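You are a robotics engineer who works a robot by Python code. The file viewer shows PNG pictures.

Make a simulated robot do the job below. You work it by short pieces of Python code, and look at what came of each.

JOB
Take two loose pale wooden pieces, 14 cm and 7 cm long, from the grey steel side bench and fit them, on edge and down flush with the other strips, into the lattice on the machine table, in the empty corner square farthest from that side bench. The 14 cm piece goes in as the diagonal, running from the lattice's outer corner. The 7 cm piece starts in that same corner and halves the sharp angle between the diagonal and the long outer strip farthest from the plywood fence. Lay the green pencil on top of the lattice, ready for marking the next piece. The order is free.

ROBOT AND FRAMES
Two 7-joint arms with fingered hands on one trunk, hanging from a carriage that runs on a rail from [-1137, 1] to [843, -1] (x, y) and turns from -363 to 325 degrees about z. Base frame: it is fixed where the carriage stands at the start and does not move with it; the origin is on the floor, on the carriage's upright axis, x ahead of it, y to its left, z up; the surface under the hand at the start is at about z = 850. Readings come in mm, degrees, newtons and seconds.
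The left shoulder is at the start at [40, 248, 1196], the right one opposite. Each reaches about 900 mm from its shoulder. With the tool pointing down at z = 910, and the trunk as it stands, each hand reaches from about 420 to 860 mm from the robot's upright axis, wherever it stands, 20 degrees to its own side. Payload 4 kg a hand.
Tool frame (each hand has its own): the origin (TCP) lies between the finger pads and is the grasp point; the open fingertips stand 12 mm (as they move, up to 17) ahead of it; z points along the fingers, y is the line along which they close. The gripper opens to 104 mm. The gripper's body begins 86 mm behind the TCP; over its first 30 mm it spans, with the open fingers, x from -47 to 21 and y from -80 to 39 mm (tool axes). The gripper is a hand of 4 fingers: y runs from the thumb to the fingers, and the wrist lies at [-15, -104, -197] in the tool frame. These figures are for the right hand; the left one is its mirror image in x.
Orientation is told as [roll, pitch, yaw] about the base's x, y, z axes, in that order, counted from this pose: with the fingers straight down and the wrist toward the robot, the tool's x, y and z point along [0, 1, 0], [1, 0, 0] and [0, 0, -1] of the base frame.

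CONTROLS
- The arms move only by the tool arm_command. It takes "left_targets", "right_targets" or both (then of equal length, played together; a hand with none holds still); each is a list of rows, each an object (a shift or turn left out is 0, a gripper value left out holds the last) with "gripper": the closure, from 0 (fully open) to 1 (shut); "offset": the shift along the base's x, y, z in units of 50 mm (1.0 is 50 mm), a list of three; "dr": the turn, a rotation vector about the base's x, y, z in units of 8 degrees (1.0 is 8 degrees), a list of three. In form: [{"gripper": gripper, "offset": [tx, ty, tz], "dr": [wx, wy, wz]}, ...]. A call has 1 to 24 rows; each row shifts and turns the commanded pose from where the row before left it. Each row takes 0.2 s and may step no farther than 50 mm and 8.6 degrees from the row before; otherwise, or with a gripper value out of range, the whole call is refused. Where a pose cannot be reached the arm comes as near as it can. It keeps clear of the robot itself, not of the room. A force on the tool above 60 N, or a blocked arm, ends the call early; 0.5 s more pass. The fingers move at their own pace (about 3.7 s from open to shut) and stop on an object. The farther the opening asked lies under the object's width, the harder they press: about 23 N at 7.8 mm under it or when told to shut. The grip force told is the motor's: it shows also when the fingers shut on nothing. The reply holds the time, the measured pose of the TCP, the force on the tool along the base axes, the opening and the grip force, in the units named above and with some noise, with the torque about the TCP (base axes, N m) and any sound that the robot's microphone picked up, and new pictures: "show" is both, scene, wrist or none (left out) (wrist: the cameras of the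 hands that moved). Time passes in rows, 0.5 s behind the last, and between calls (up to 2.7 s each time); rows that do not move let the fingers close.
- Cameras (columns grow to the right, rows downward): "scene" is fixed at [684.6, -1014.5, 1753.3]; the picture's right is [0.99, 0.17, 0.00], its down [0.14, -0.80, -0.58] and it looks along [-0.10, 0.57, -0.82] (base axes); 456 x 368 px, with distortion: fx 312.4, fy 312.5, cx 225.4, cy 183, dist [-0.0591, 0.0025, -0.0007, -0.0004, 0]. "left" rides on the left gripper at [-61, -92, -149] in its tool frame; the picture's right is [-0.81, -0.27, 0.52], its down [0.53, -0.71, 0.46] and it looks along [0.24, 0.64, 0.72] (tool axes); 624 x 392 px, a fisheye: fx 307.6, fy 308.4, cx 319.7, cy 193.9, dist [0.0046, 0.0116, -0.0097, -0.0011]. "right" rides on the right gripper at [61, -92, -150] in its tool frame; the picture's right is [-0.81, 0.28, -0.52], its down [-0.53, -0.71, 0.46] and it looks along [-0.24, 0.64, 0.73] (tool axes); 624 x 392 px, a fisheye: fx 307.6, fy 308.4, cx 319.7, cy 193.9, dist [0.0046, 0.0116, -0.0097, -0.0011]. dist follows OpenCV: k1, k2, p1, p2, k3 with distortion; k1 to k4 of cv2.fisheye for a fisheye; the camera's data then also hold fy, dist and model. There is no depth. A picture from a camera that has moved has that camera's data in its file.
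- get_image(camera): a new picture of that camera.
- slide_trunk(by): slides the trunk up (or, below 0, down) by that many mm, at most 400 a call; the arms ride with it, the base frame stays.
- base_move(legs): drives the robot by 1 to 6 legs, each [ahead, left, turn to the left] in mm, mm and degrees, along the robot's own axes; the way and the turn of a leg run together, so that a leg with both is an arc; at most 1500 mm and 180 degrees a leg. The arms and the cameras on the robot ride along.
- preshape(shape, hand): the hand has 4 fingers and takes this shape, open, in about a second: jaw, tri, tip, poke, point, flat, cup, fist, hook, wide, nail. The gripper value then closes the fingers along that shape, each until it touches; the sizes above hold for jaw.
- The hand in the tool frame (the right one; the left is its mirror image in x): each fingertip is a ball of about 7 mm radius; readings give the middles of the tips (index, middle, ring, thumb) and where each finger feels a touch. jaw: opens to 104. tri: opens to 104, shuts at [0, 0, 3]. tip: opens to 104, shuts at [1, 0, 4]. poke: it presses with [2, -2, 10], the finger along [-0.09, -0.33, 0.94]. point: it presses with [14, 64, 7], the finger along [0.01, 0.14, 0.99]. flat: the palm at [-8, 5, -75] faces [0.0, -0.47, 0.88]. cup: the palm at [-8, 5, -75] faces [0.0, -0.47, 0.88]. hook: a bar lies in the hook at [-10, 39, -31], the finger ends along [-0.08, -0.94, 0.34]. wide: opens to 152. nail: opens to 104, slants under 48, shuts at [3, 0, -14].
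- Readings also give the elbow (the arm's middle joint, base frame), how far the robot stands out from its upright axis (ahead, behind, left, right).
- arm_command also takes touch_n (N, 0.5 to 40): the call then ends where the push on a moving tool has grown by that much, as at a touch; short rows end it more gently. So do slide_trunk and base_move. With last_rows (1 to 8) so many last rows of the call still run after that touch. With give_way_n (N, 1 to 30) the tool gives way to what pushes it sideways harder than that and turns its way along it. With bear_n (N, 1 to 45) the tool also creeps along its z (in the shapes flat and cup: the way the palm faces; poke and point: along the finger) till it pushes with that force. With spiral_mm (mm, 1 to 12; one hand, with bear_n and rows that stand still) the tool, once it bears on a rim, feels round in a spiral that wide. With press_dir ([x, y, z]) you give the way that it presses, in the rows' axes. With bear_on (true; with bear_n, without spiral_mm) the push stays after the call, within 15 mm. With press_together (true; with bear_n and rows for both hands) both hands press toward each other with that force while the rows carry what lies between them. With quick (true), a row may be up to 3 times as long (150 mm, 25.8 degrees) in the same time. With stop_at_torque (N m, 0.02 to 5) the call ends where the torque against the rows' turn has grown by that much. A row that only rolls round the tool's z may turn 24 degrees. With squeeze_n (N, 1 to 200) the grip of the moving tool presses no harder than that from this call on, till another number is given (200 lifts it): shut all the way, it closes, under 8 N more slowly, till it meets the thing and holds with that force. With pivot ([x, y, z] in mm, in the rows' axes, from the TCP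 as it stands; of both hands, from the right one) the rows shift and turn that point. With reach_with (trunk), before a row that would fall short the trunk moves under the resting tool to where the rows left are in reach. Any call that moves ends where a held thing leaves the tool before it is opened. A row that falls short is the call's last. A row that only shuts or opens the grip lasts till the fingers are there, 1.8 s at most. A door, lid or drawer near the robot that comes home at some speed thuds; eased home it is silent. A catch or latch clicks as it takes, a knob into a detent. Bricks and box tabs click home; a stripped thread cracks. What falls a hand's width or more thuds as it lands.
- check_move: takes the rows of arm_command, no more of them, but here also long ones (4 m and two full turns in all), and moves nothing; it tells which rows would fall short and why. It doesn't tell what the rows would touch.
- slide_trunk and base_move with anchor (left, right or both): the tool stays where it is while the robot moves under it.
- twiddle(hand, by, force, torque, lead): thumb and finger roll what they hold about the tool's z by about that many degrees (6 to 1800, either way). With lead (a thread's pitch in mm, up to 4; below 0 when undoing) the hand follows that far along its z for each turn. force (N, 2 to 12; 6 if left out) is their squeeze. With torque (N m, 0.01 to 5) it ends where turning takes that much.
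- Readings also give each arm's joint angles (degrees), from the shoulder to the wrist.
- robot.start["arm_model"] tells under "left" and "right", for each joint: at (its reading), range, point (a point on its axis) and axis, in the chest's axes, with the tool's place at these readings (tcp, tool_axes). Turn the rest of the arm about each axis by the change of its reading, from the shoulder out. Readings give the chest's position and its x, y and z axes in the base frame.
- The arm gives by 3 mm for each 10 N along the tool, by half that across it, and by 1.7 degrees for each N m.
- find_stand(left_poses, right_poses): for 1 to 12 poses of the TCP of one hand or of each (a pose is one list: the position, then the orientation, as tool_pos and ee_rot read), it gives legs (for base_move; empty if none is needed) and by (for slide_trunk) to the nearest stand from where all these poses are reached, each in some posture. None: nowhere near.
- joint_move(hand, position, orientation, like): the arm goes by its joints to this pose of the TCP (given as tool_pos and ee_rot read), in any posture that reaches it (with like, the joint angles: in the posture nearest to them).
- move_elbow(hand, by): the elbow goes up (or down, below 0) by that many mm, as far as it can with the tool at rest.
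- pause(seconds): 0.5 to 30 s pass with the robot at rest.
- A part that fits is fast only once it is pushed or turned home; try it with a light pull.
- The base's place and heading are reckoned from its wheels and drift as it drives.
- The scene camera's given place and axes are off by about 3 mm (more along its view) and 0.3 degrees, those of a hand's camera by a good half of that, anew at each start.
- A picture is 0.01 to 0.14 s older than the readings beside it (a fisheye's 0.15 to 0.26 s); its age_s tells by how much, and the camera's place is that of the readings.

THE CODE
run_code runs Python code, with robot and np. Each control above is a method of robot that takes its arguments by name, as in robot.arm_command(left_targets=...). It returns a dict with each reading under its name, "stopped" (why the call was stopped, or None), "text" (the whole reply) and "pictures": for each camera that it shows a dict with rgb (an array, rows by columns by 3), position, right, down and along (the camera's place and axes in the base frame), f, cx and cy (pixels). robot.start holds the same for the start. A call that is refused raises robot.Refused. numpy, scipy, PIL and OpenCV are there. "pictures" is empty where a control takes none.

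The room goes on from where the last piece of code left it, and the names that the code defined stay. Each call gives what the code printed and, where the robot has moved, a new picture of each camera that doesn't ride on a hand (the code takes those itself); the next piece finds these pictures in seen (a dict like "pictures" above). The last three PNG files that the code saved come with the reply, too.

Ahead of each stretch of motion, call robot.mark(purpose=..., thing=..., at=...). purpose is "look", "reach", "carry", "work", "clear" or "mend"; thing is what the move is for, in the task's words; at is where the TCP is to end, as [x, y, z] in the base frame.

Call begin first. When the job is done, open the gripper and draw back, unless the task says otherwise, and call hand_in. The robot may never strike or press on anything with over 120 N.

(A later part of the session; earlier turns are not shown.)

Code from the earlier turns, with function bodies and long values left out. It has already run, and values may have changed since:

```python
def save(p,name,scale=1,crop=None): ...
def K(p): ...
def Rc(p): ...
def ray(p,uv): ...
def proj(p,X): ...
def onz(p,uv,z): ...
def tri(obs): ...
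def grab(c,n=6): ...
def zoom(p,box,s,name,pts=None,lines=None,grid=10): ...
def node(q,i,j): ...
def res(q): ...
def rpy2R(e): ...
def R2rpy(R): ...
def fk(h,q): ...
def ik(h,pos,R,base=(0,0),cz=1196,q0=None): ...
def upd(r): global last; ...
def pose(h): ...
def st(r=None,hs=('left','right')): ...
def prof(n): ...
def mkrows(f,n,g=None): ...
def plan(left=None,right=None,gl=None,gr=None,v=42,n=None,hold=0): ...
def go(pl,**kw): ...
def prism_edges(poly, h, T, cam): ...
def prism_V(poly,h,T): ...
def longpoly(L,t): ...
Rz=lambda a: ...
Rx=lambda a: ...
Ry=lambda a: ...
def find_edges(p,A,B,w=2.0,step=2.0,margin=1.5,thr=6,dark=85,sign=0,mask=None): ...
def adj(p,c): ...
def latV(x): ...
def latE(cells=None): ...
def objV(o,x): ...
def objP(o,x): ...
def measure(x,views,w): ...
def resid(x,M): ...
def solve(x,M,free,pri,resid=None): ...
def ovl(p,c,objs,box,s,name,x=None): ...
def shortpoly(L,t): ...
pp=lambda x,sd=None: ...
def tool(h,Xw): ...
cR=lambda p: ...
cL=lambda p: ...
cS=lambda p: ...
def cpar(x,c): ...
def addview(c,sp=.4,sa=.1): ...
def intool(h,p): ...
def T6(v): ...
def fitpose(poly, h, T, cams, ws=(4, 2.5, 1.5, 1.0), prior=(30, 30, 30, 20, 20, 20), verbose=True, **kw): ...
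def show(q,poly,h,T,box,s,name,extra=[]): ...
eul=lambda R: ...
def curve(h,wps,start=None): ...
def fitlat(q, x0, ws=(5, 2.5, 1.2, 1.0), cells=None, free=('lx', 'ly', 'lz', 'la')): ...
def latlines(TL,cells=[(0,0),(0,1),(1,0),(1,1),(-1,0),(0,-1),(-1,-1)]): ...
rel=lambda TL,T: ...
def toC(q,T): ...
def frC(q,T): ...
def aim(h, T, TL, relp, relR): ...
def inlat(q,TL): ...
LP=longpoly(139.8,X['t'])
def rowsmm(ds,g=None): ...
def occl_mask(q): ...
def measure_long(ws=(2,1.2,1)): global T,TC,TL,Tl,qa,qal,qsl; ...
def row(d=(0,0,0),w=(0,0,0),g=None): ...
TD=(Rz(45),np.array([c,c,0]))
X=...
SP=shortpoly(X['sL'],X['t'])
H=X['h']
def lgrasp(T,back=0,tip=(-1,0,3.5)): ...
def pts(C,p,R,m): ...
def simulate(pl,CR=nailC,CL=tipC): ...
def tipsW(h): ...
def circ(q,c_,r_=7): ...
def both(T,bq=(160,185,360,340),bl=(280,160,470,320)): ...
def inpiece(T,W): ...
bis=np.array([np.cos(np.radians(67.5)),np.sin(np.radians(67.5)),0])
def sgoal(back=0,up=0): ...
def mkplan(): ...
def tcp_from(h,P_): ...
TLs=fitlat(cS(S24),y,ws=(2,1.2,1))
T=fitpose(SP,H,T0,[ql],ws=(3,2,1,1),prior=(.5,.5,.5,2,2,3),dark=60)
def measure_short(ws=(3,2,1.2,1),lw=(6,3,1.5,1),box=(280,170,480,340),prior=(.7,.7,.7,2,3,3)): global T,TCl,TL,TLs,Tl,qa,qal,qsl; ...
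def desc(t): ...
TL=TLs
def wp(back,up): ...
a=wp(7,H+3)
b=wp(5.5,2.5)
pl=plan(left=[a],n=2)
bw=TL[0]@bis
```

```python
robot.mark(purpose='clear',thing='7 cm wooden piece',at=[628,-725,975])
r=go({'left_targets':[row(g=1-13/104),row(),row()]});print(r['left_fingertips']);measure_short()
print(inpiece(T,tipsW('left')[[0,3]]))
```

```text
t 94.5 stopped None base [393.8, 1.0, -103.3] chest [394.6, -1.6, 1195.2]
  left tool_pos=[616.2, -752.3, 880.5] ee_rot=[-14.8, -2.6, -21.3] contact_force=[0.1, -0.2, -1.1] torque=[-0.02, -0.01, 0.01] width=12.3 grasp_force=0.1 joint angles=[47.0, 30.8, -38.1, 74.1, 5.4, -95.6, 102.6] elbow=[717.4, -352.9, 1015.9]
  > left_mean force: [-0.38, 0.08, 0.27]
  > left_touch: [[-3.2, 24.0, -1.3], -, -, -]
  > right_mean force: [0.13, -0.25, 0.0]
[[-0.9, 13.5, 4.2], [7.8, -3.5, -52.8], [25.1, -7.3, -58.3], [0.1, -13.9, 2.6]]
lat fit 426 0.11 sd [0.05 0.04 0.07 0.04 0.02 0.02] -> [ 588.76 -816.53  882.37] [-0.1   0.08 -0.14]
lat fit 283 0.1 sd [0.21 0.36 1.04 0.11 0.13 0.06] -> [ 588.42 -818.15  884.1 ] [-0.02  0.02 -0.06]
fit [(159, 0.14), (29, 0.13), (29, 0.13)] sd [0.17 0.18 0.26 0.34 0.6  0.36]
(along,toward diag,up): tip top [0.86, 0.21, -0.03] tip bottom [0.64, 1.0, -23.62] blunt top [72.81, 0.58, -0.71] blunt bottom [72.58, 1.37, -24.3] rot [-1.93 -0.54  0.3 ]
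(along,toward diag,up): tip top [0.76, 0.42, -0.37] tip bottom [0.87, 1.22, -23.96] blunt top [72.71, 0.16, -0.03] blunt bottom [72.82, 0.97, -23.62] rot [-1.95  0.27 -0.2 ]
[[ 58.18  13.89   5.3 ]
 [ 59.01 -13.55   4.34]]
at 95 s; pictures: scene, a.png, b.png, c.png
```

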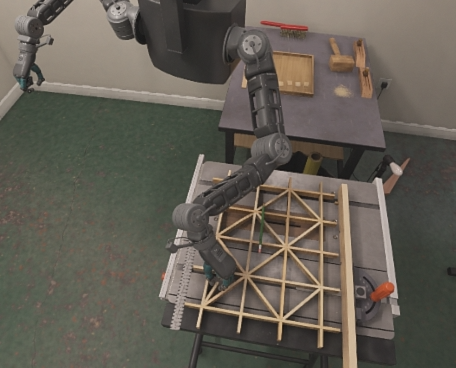

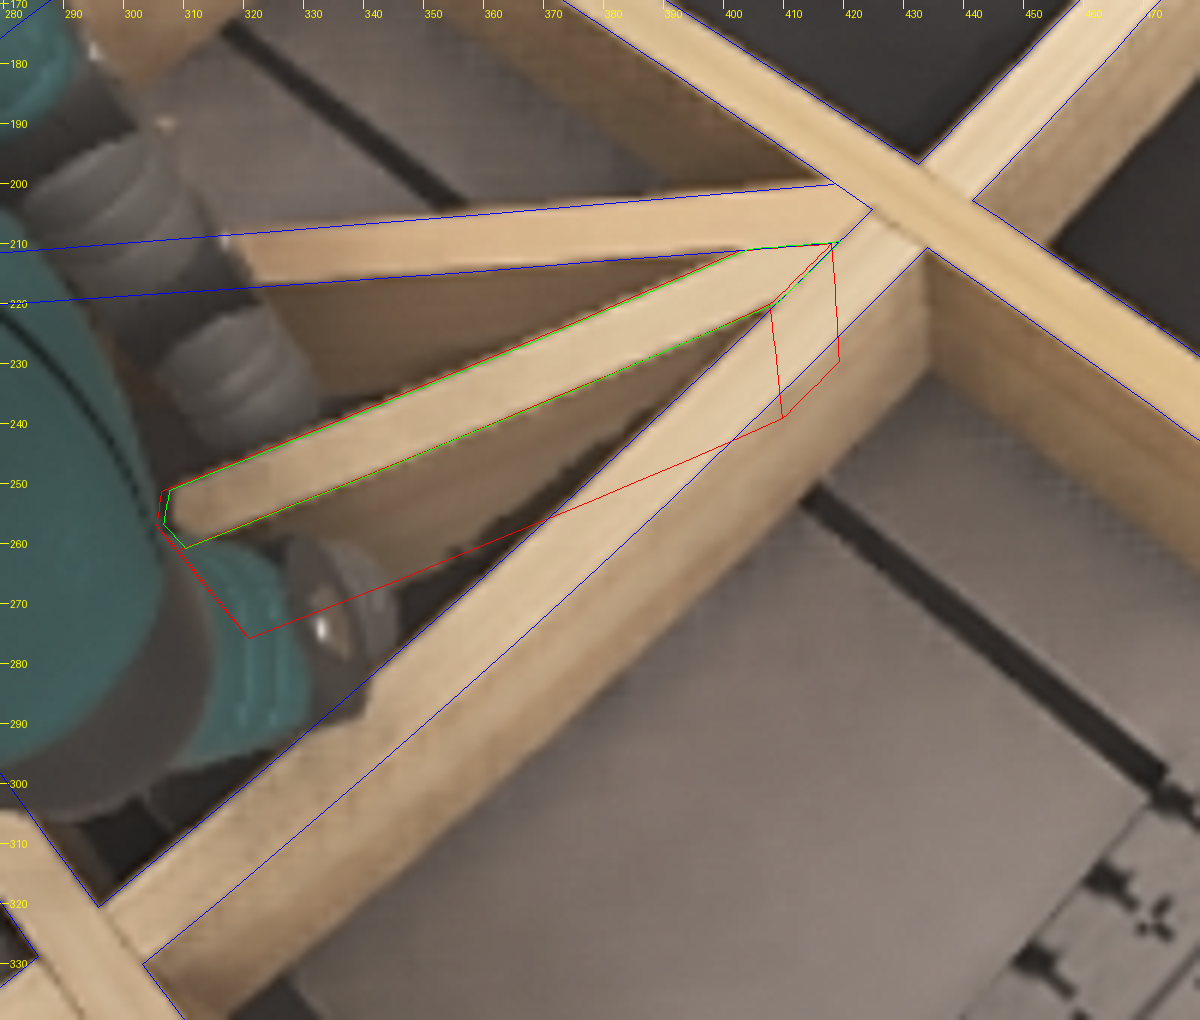

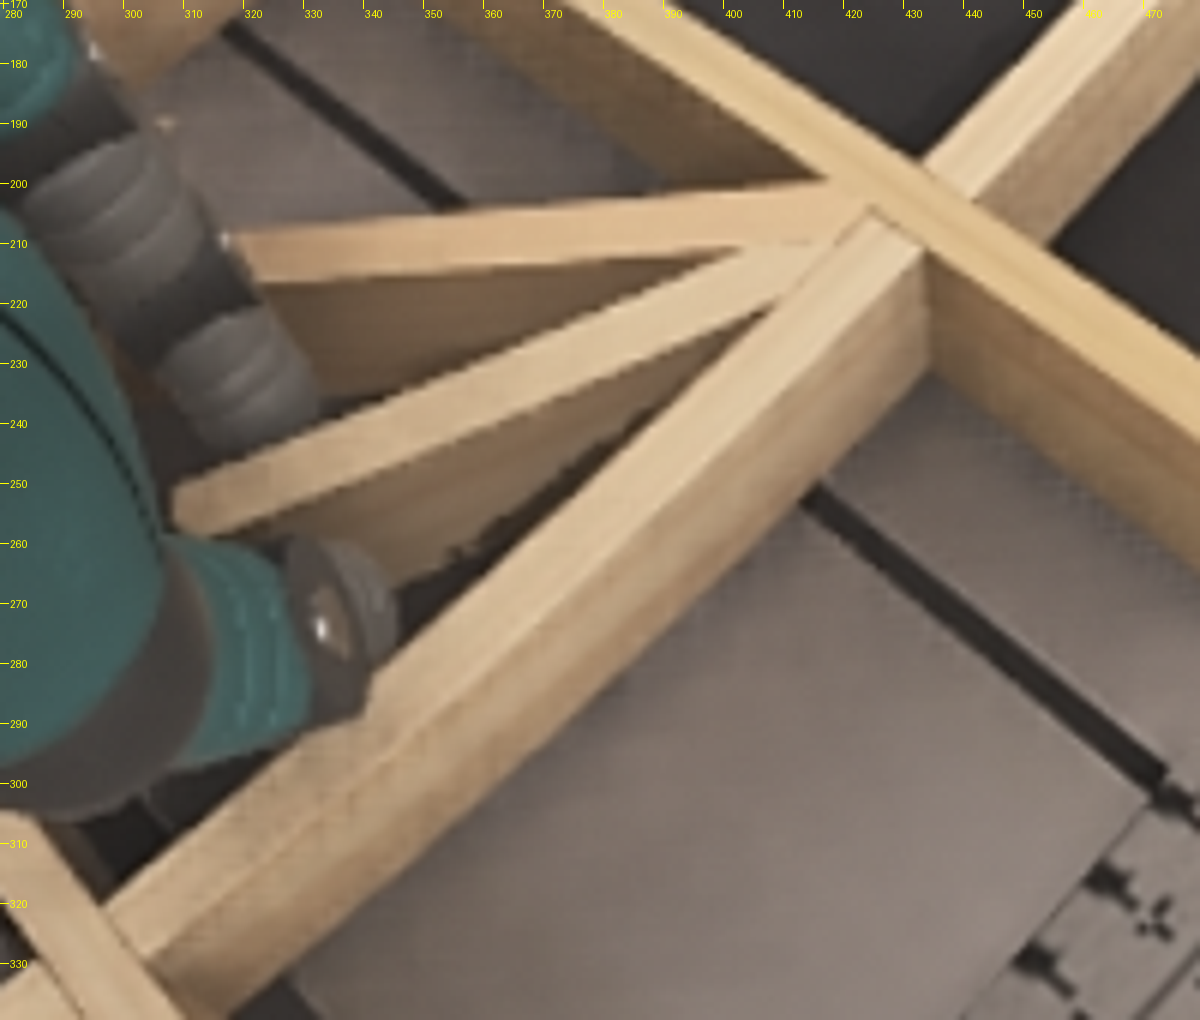

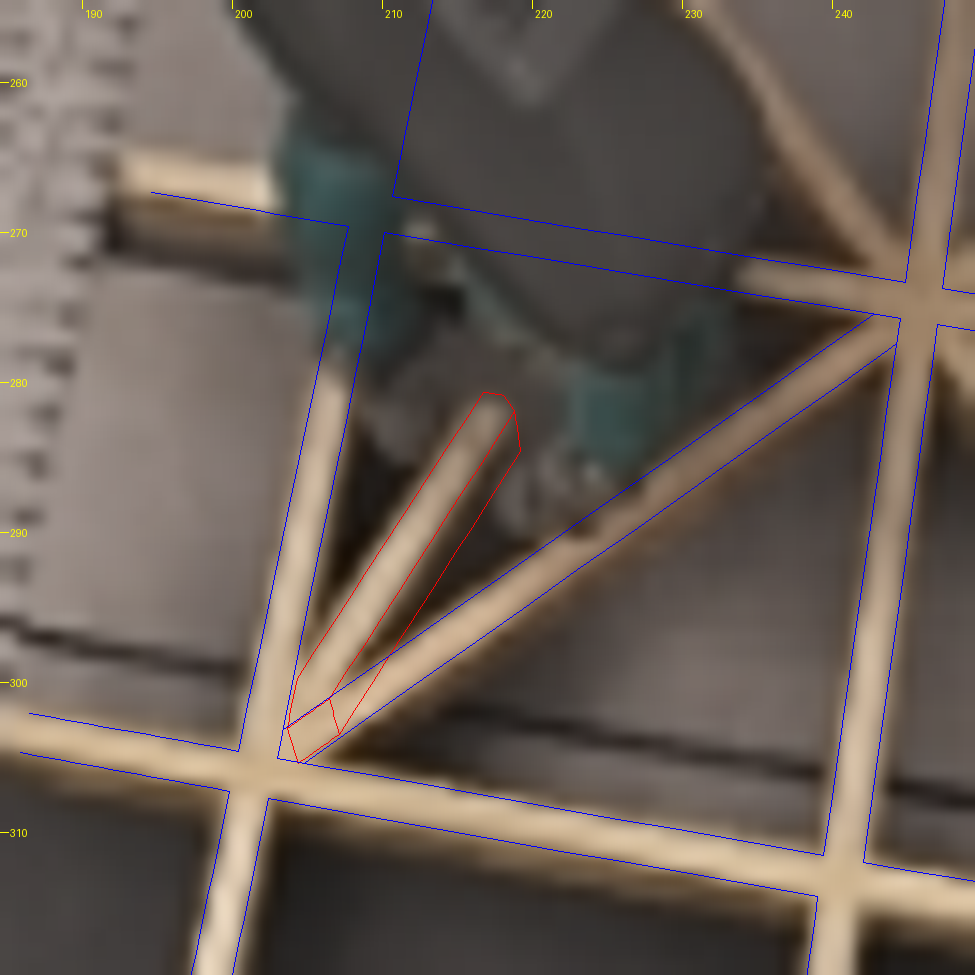

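```python
first=[row(bw*.3+[0,0,2]),row(bw*.8+[0,0,4]),row(bw*1.5+[0,0,7]),row(bw*2.5+[0,0,12])]
p,R=pose('left');p1=p+bw*5.1+[0,0,25]
f_,L_=curve('left',[((615,-735,950),(-13,-3,-25)),((570,-660,1030),(-5,-3,-48))],start=(p1,R))
rows=first+mkrows(f_,8,0.0)+[row()]*9
pl={'left_targets':rows,'right_targets':[row(g=0.0)]+[row()]*(len(rows)-1)}
ck=robot.check_move(**pl)['text'];print(ck)
if 'every row is in reach' in ck:
    r=go(pl)
    LF=grab('left',4);SF=grab('scene',8)
    qa=cL(LF);y=dict(X);y['T']=TL;qal=inlat(qa,fitlat(qa,y));qs=cS(SF);y['T']=TLs;qsl=inlat(qs,fitlat(qs,y,ws=(2,1.2,1)))
    t=fitpose(SP,H,sgoal(),[qal,qsl],ws=(1.5,1,1),prior=(1,2,2,3,3,3),dark=60);desc(t)
    t2=fitpose(LP,H,TD,[qal,qsl],ws=(1.5,1,1),prior=(1,2,2,3,3,3),dark=60);print('diagonal',t2[1],eul(t2[0]))
    save(LF,'a.png',2);zoom(SF,(170,160,360,360),6,'b.png');save(SF,'c.png',3)
```

```text
every row is in reach
left fingertips at the last pose, as now bent (base frame): [[579.0, -671.0, 1027.0], [576.0, -647.0, 1081.0], [587.0, -633.0, 1086.0], [562.0, -650.0, 1026.0]]
right fingertips at the last pose, as now bent (base frame): [[-203.0, -189.0, 1013.0], [-207.0, -166.0, 1047.0], [-223.0, -159.0, 1056.0], [-195.0, -154.0, 1015.0]]
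t 98.8 stopped None base [393.8, 1.0, -103.3] chest [394.6, -1.6, 1194.9]
  left tool_pos=[570.9, -661.4, 1030.4] ee_rot=[-5.2, -2.8, -48.2] contact_force=[0.1, -0.2, -0.1] torque=[0.0, -0.02, 0.01] width=93.0 grasp_force=0.0 joint angles=[52.5, 39.7, -36.7, 102.9, 20.4, -113.4, 78.9] elbow=[765.1, -358.8, 1058.0]
  right tool_pos=[-200.4, -171.7, 1000.3] ee_rot=[-0.2, -0.1, -103.4] contact_force=[-0.3, -0.2, 0.2] torque=[0.05, 0.04, 0.04] width=98.0 grasp_force=0.1 joint angles=[72.9, 132.3, -81.2, 129.6, 98.1, -42.7, -3.3] elbow=[-65.7, 262.0, 1255.9]
  > left_mean force: [-0.01, -0.12, 0.05]
  > right_mean force: [0.11, -0.12, 0.02]
lat fit 442 0.13 sd [0.13 0.08 0.21 0.05 0.06 0.03] -> [ 588.11 -817.7   882.8 ] [-0.13  0.   -0.08]
lat fit 316 0.1 sd [0.2  0.34 0.97 0.11 0.12 0.06] -> [ 588.52 -818.1   883.96] [-0.02  0.04 -0.05]
fit [(106, 0.17), (27, 0.18)] sd [0.34 0.29 0.41 0.52 0.83 0.48]
(along,toward diag,up): tip top [-1.2, 0.48, -0.59] tip bottom [-0.84, 0.56, -24.19] blunt top [70.74, -0.26, 0.52] blunt bottom [71.1, -0.18, -23.08] rot [-0.21  0.89 -0.59]
fit [(202, 0.14), (60, 0.11)] sd [0.3  0.15 0.21 0.4  0.34 0.24]
diagonal [52.77 52.55  0.15] [-0.7   0.04 45.04]
at 104 s; pictures: scene, a.png, b.png, c.png
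```

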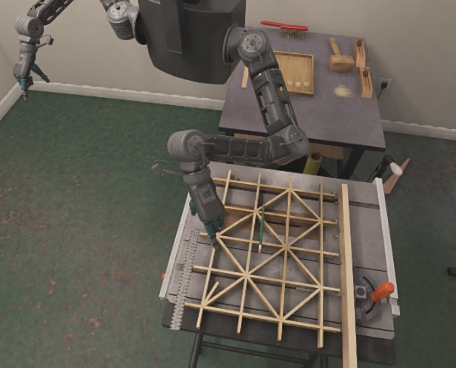

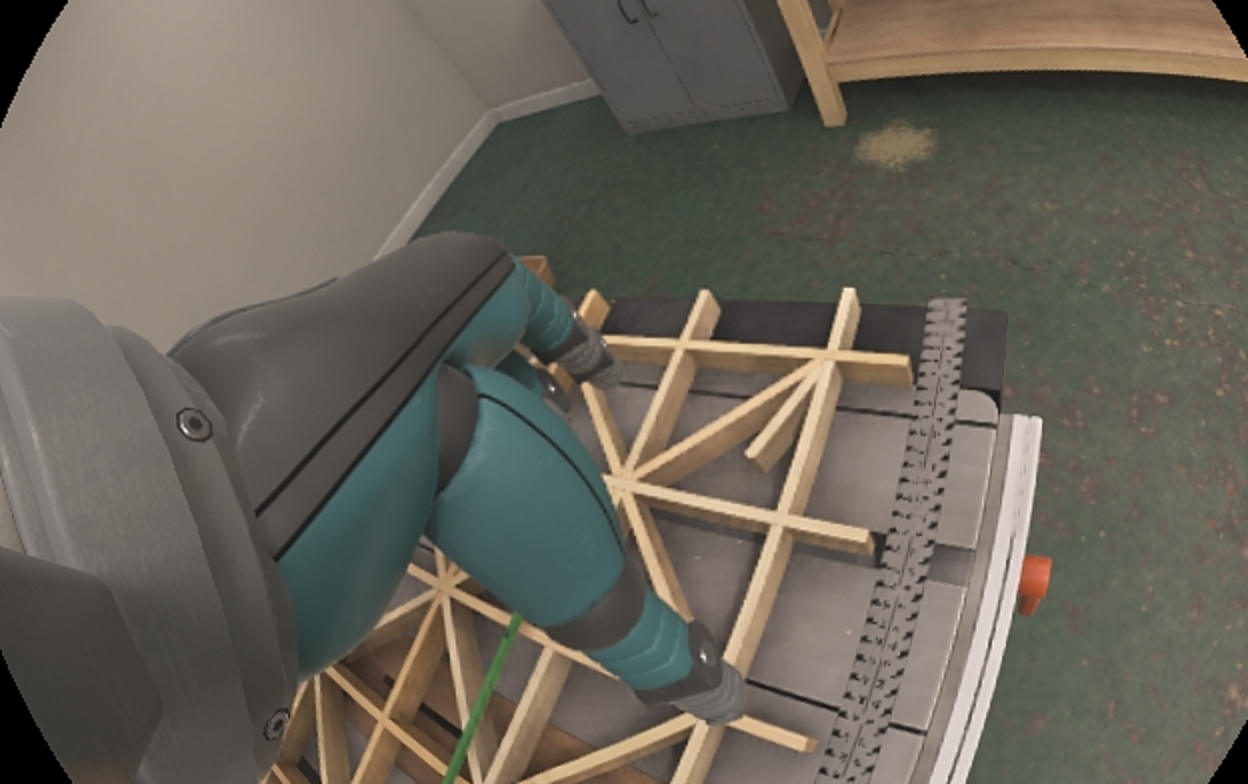

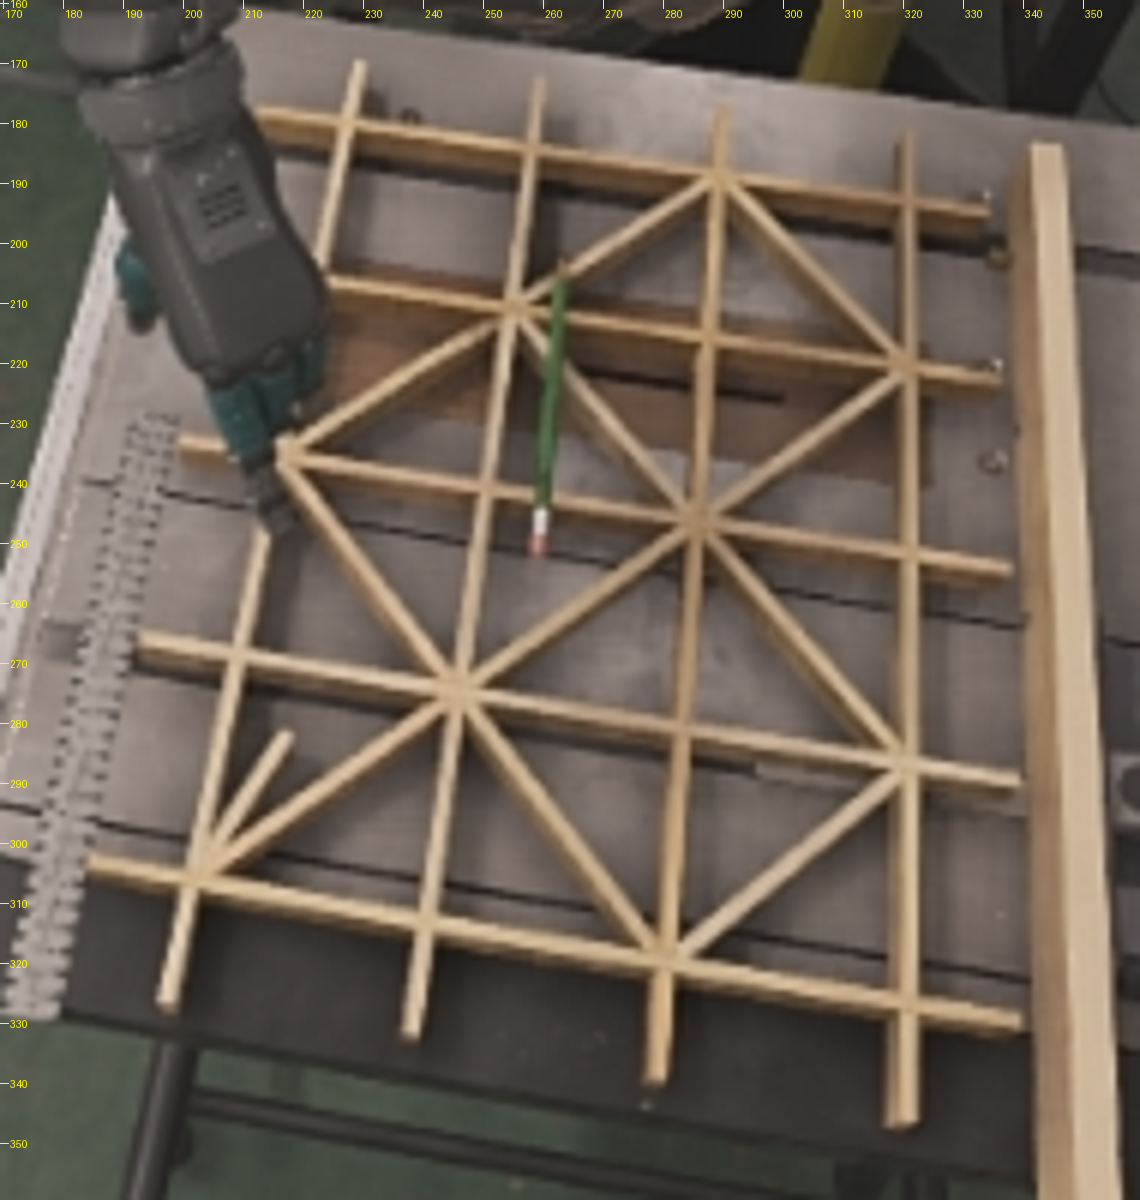

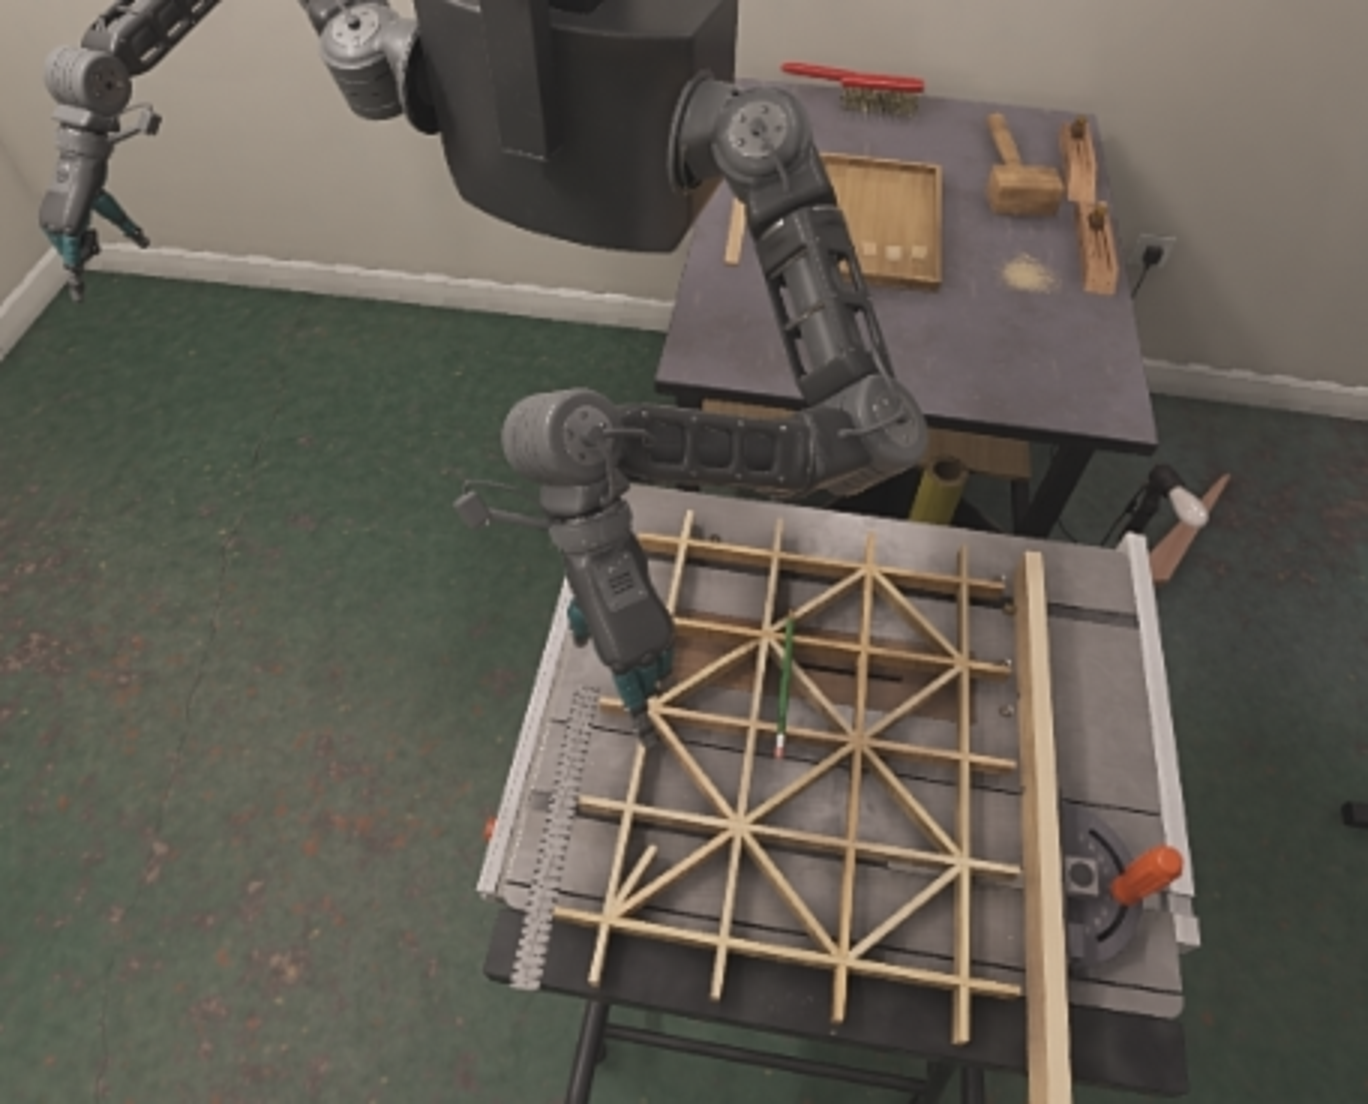

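Request:
hand_in()

```text
Handed in.
```

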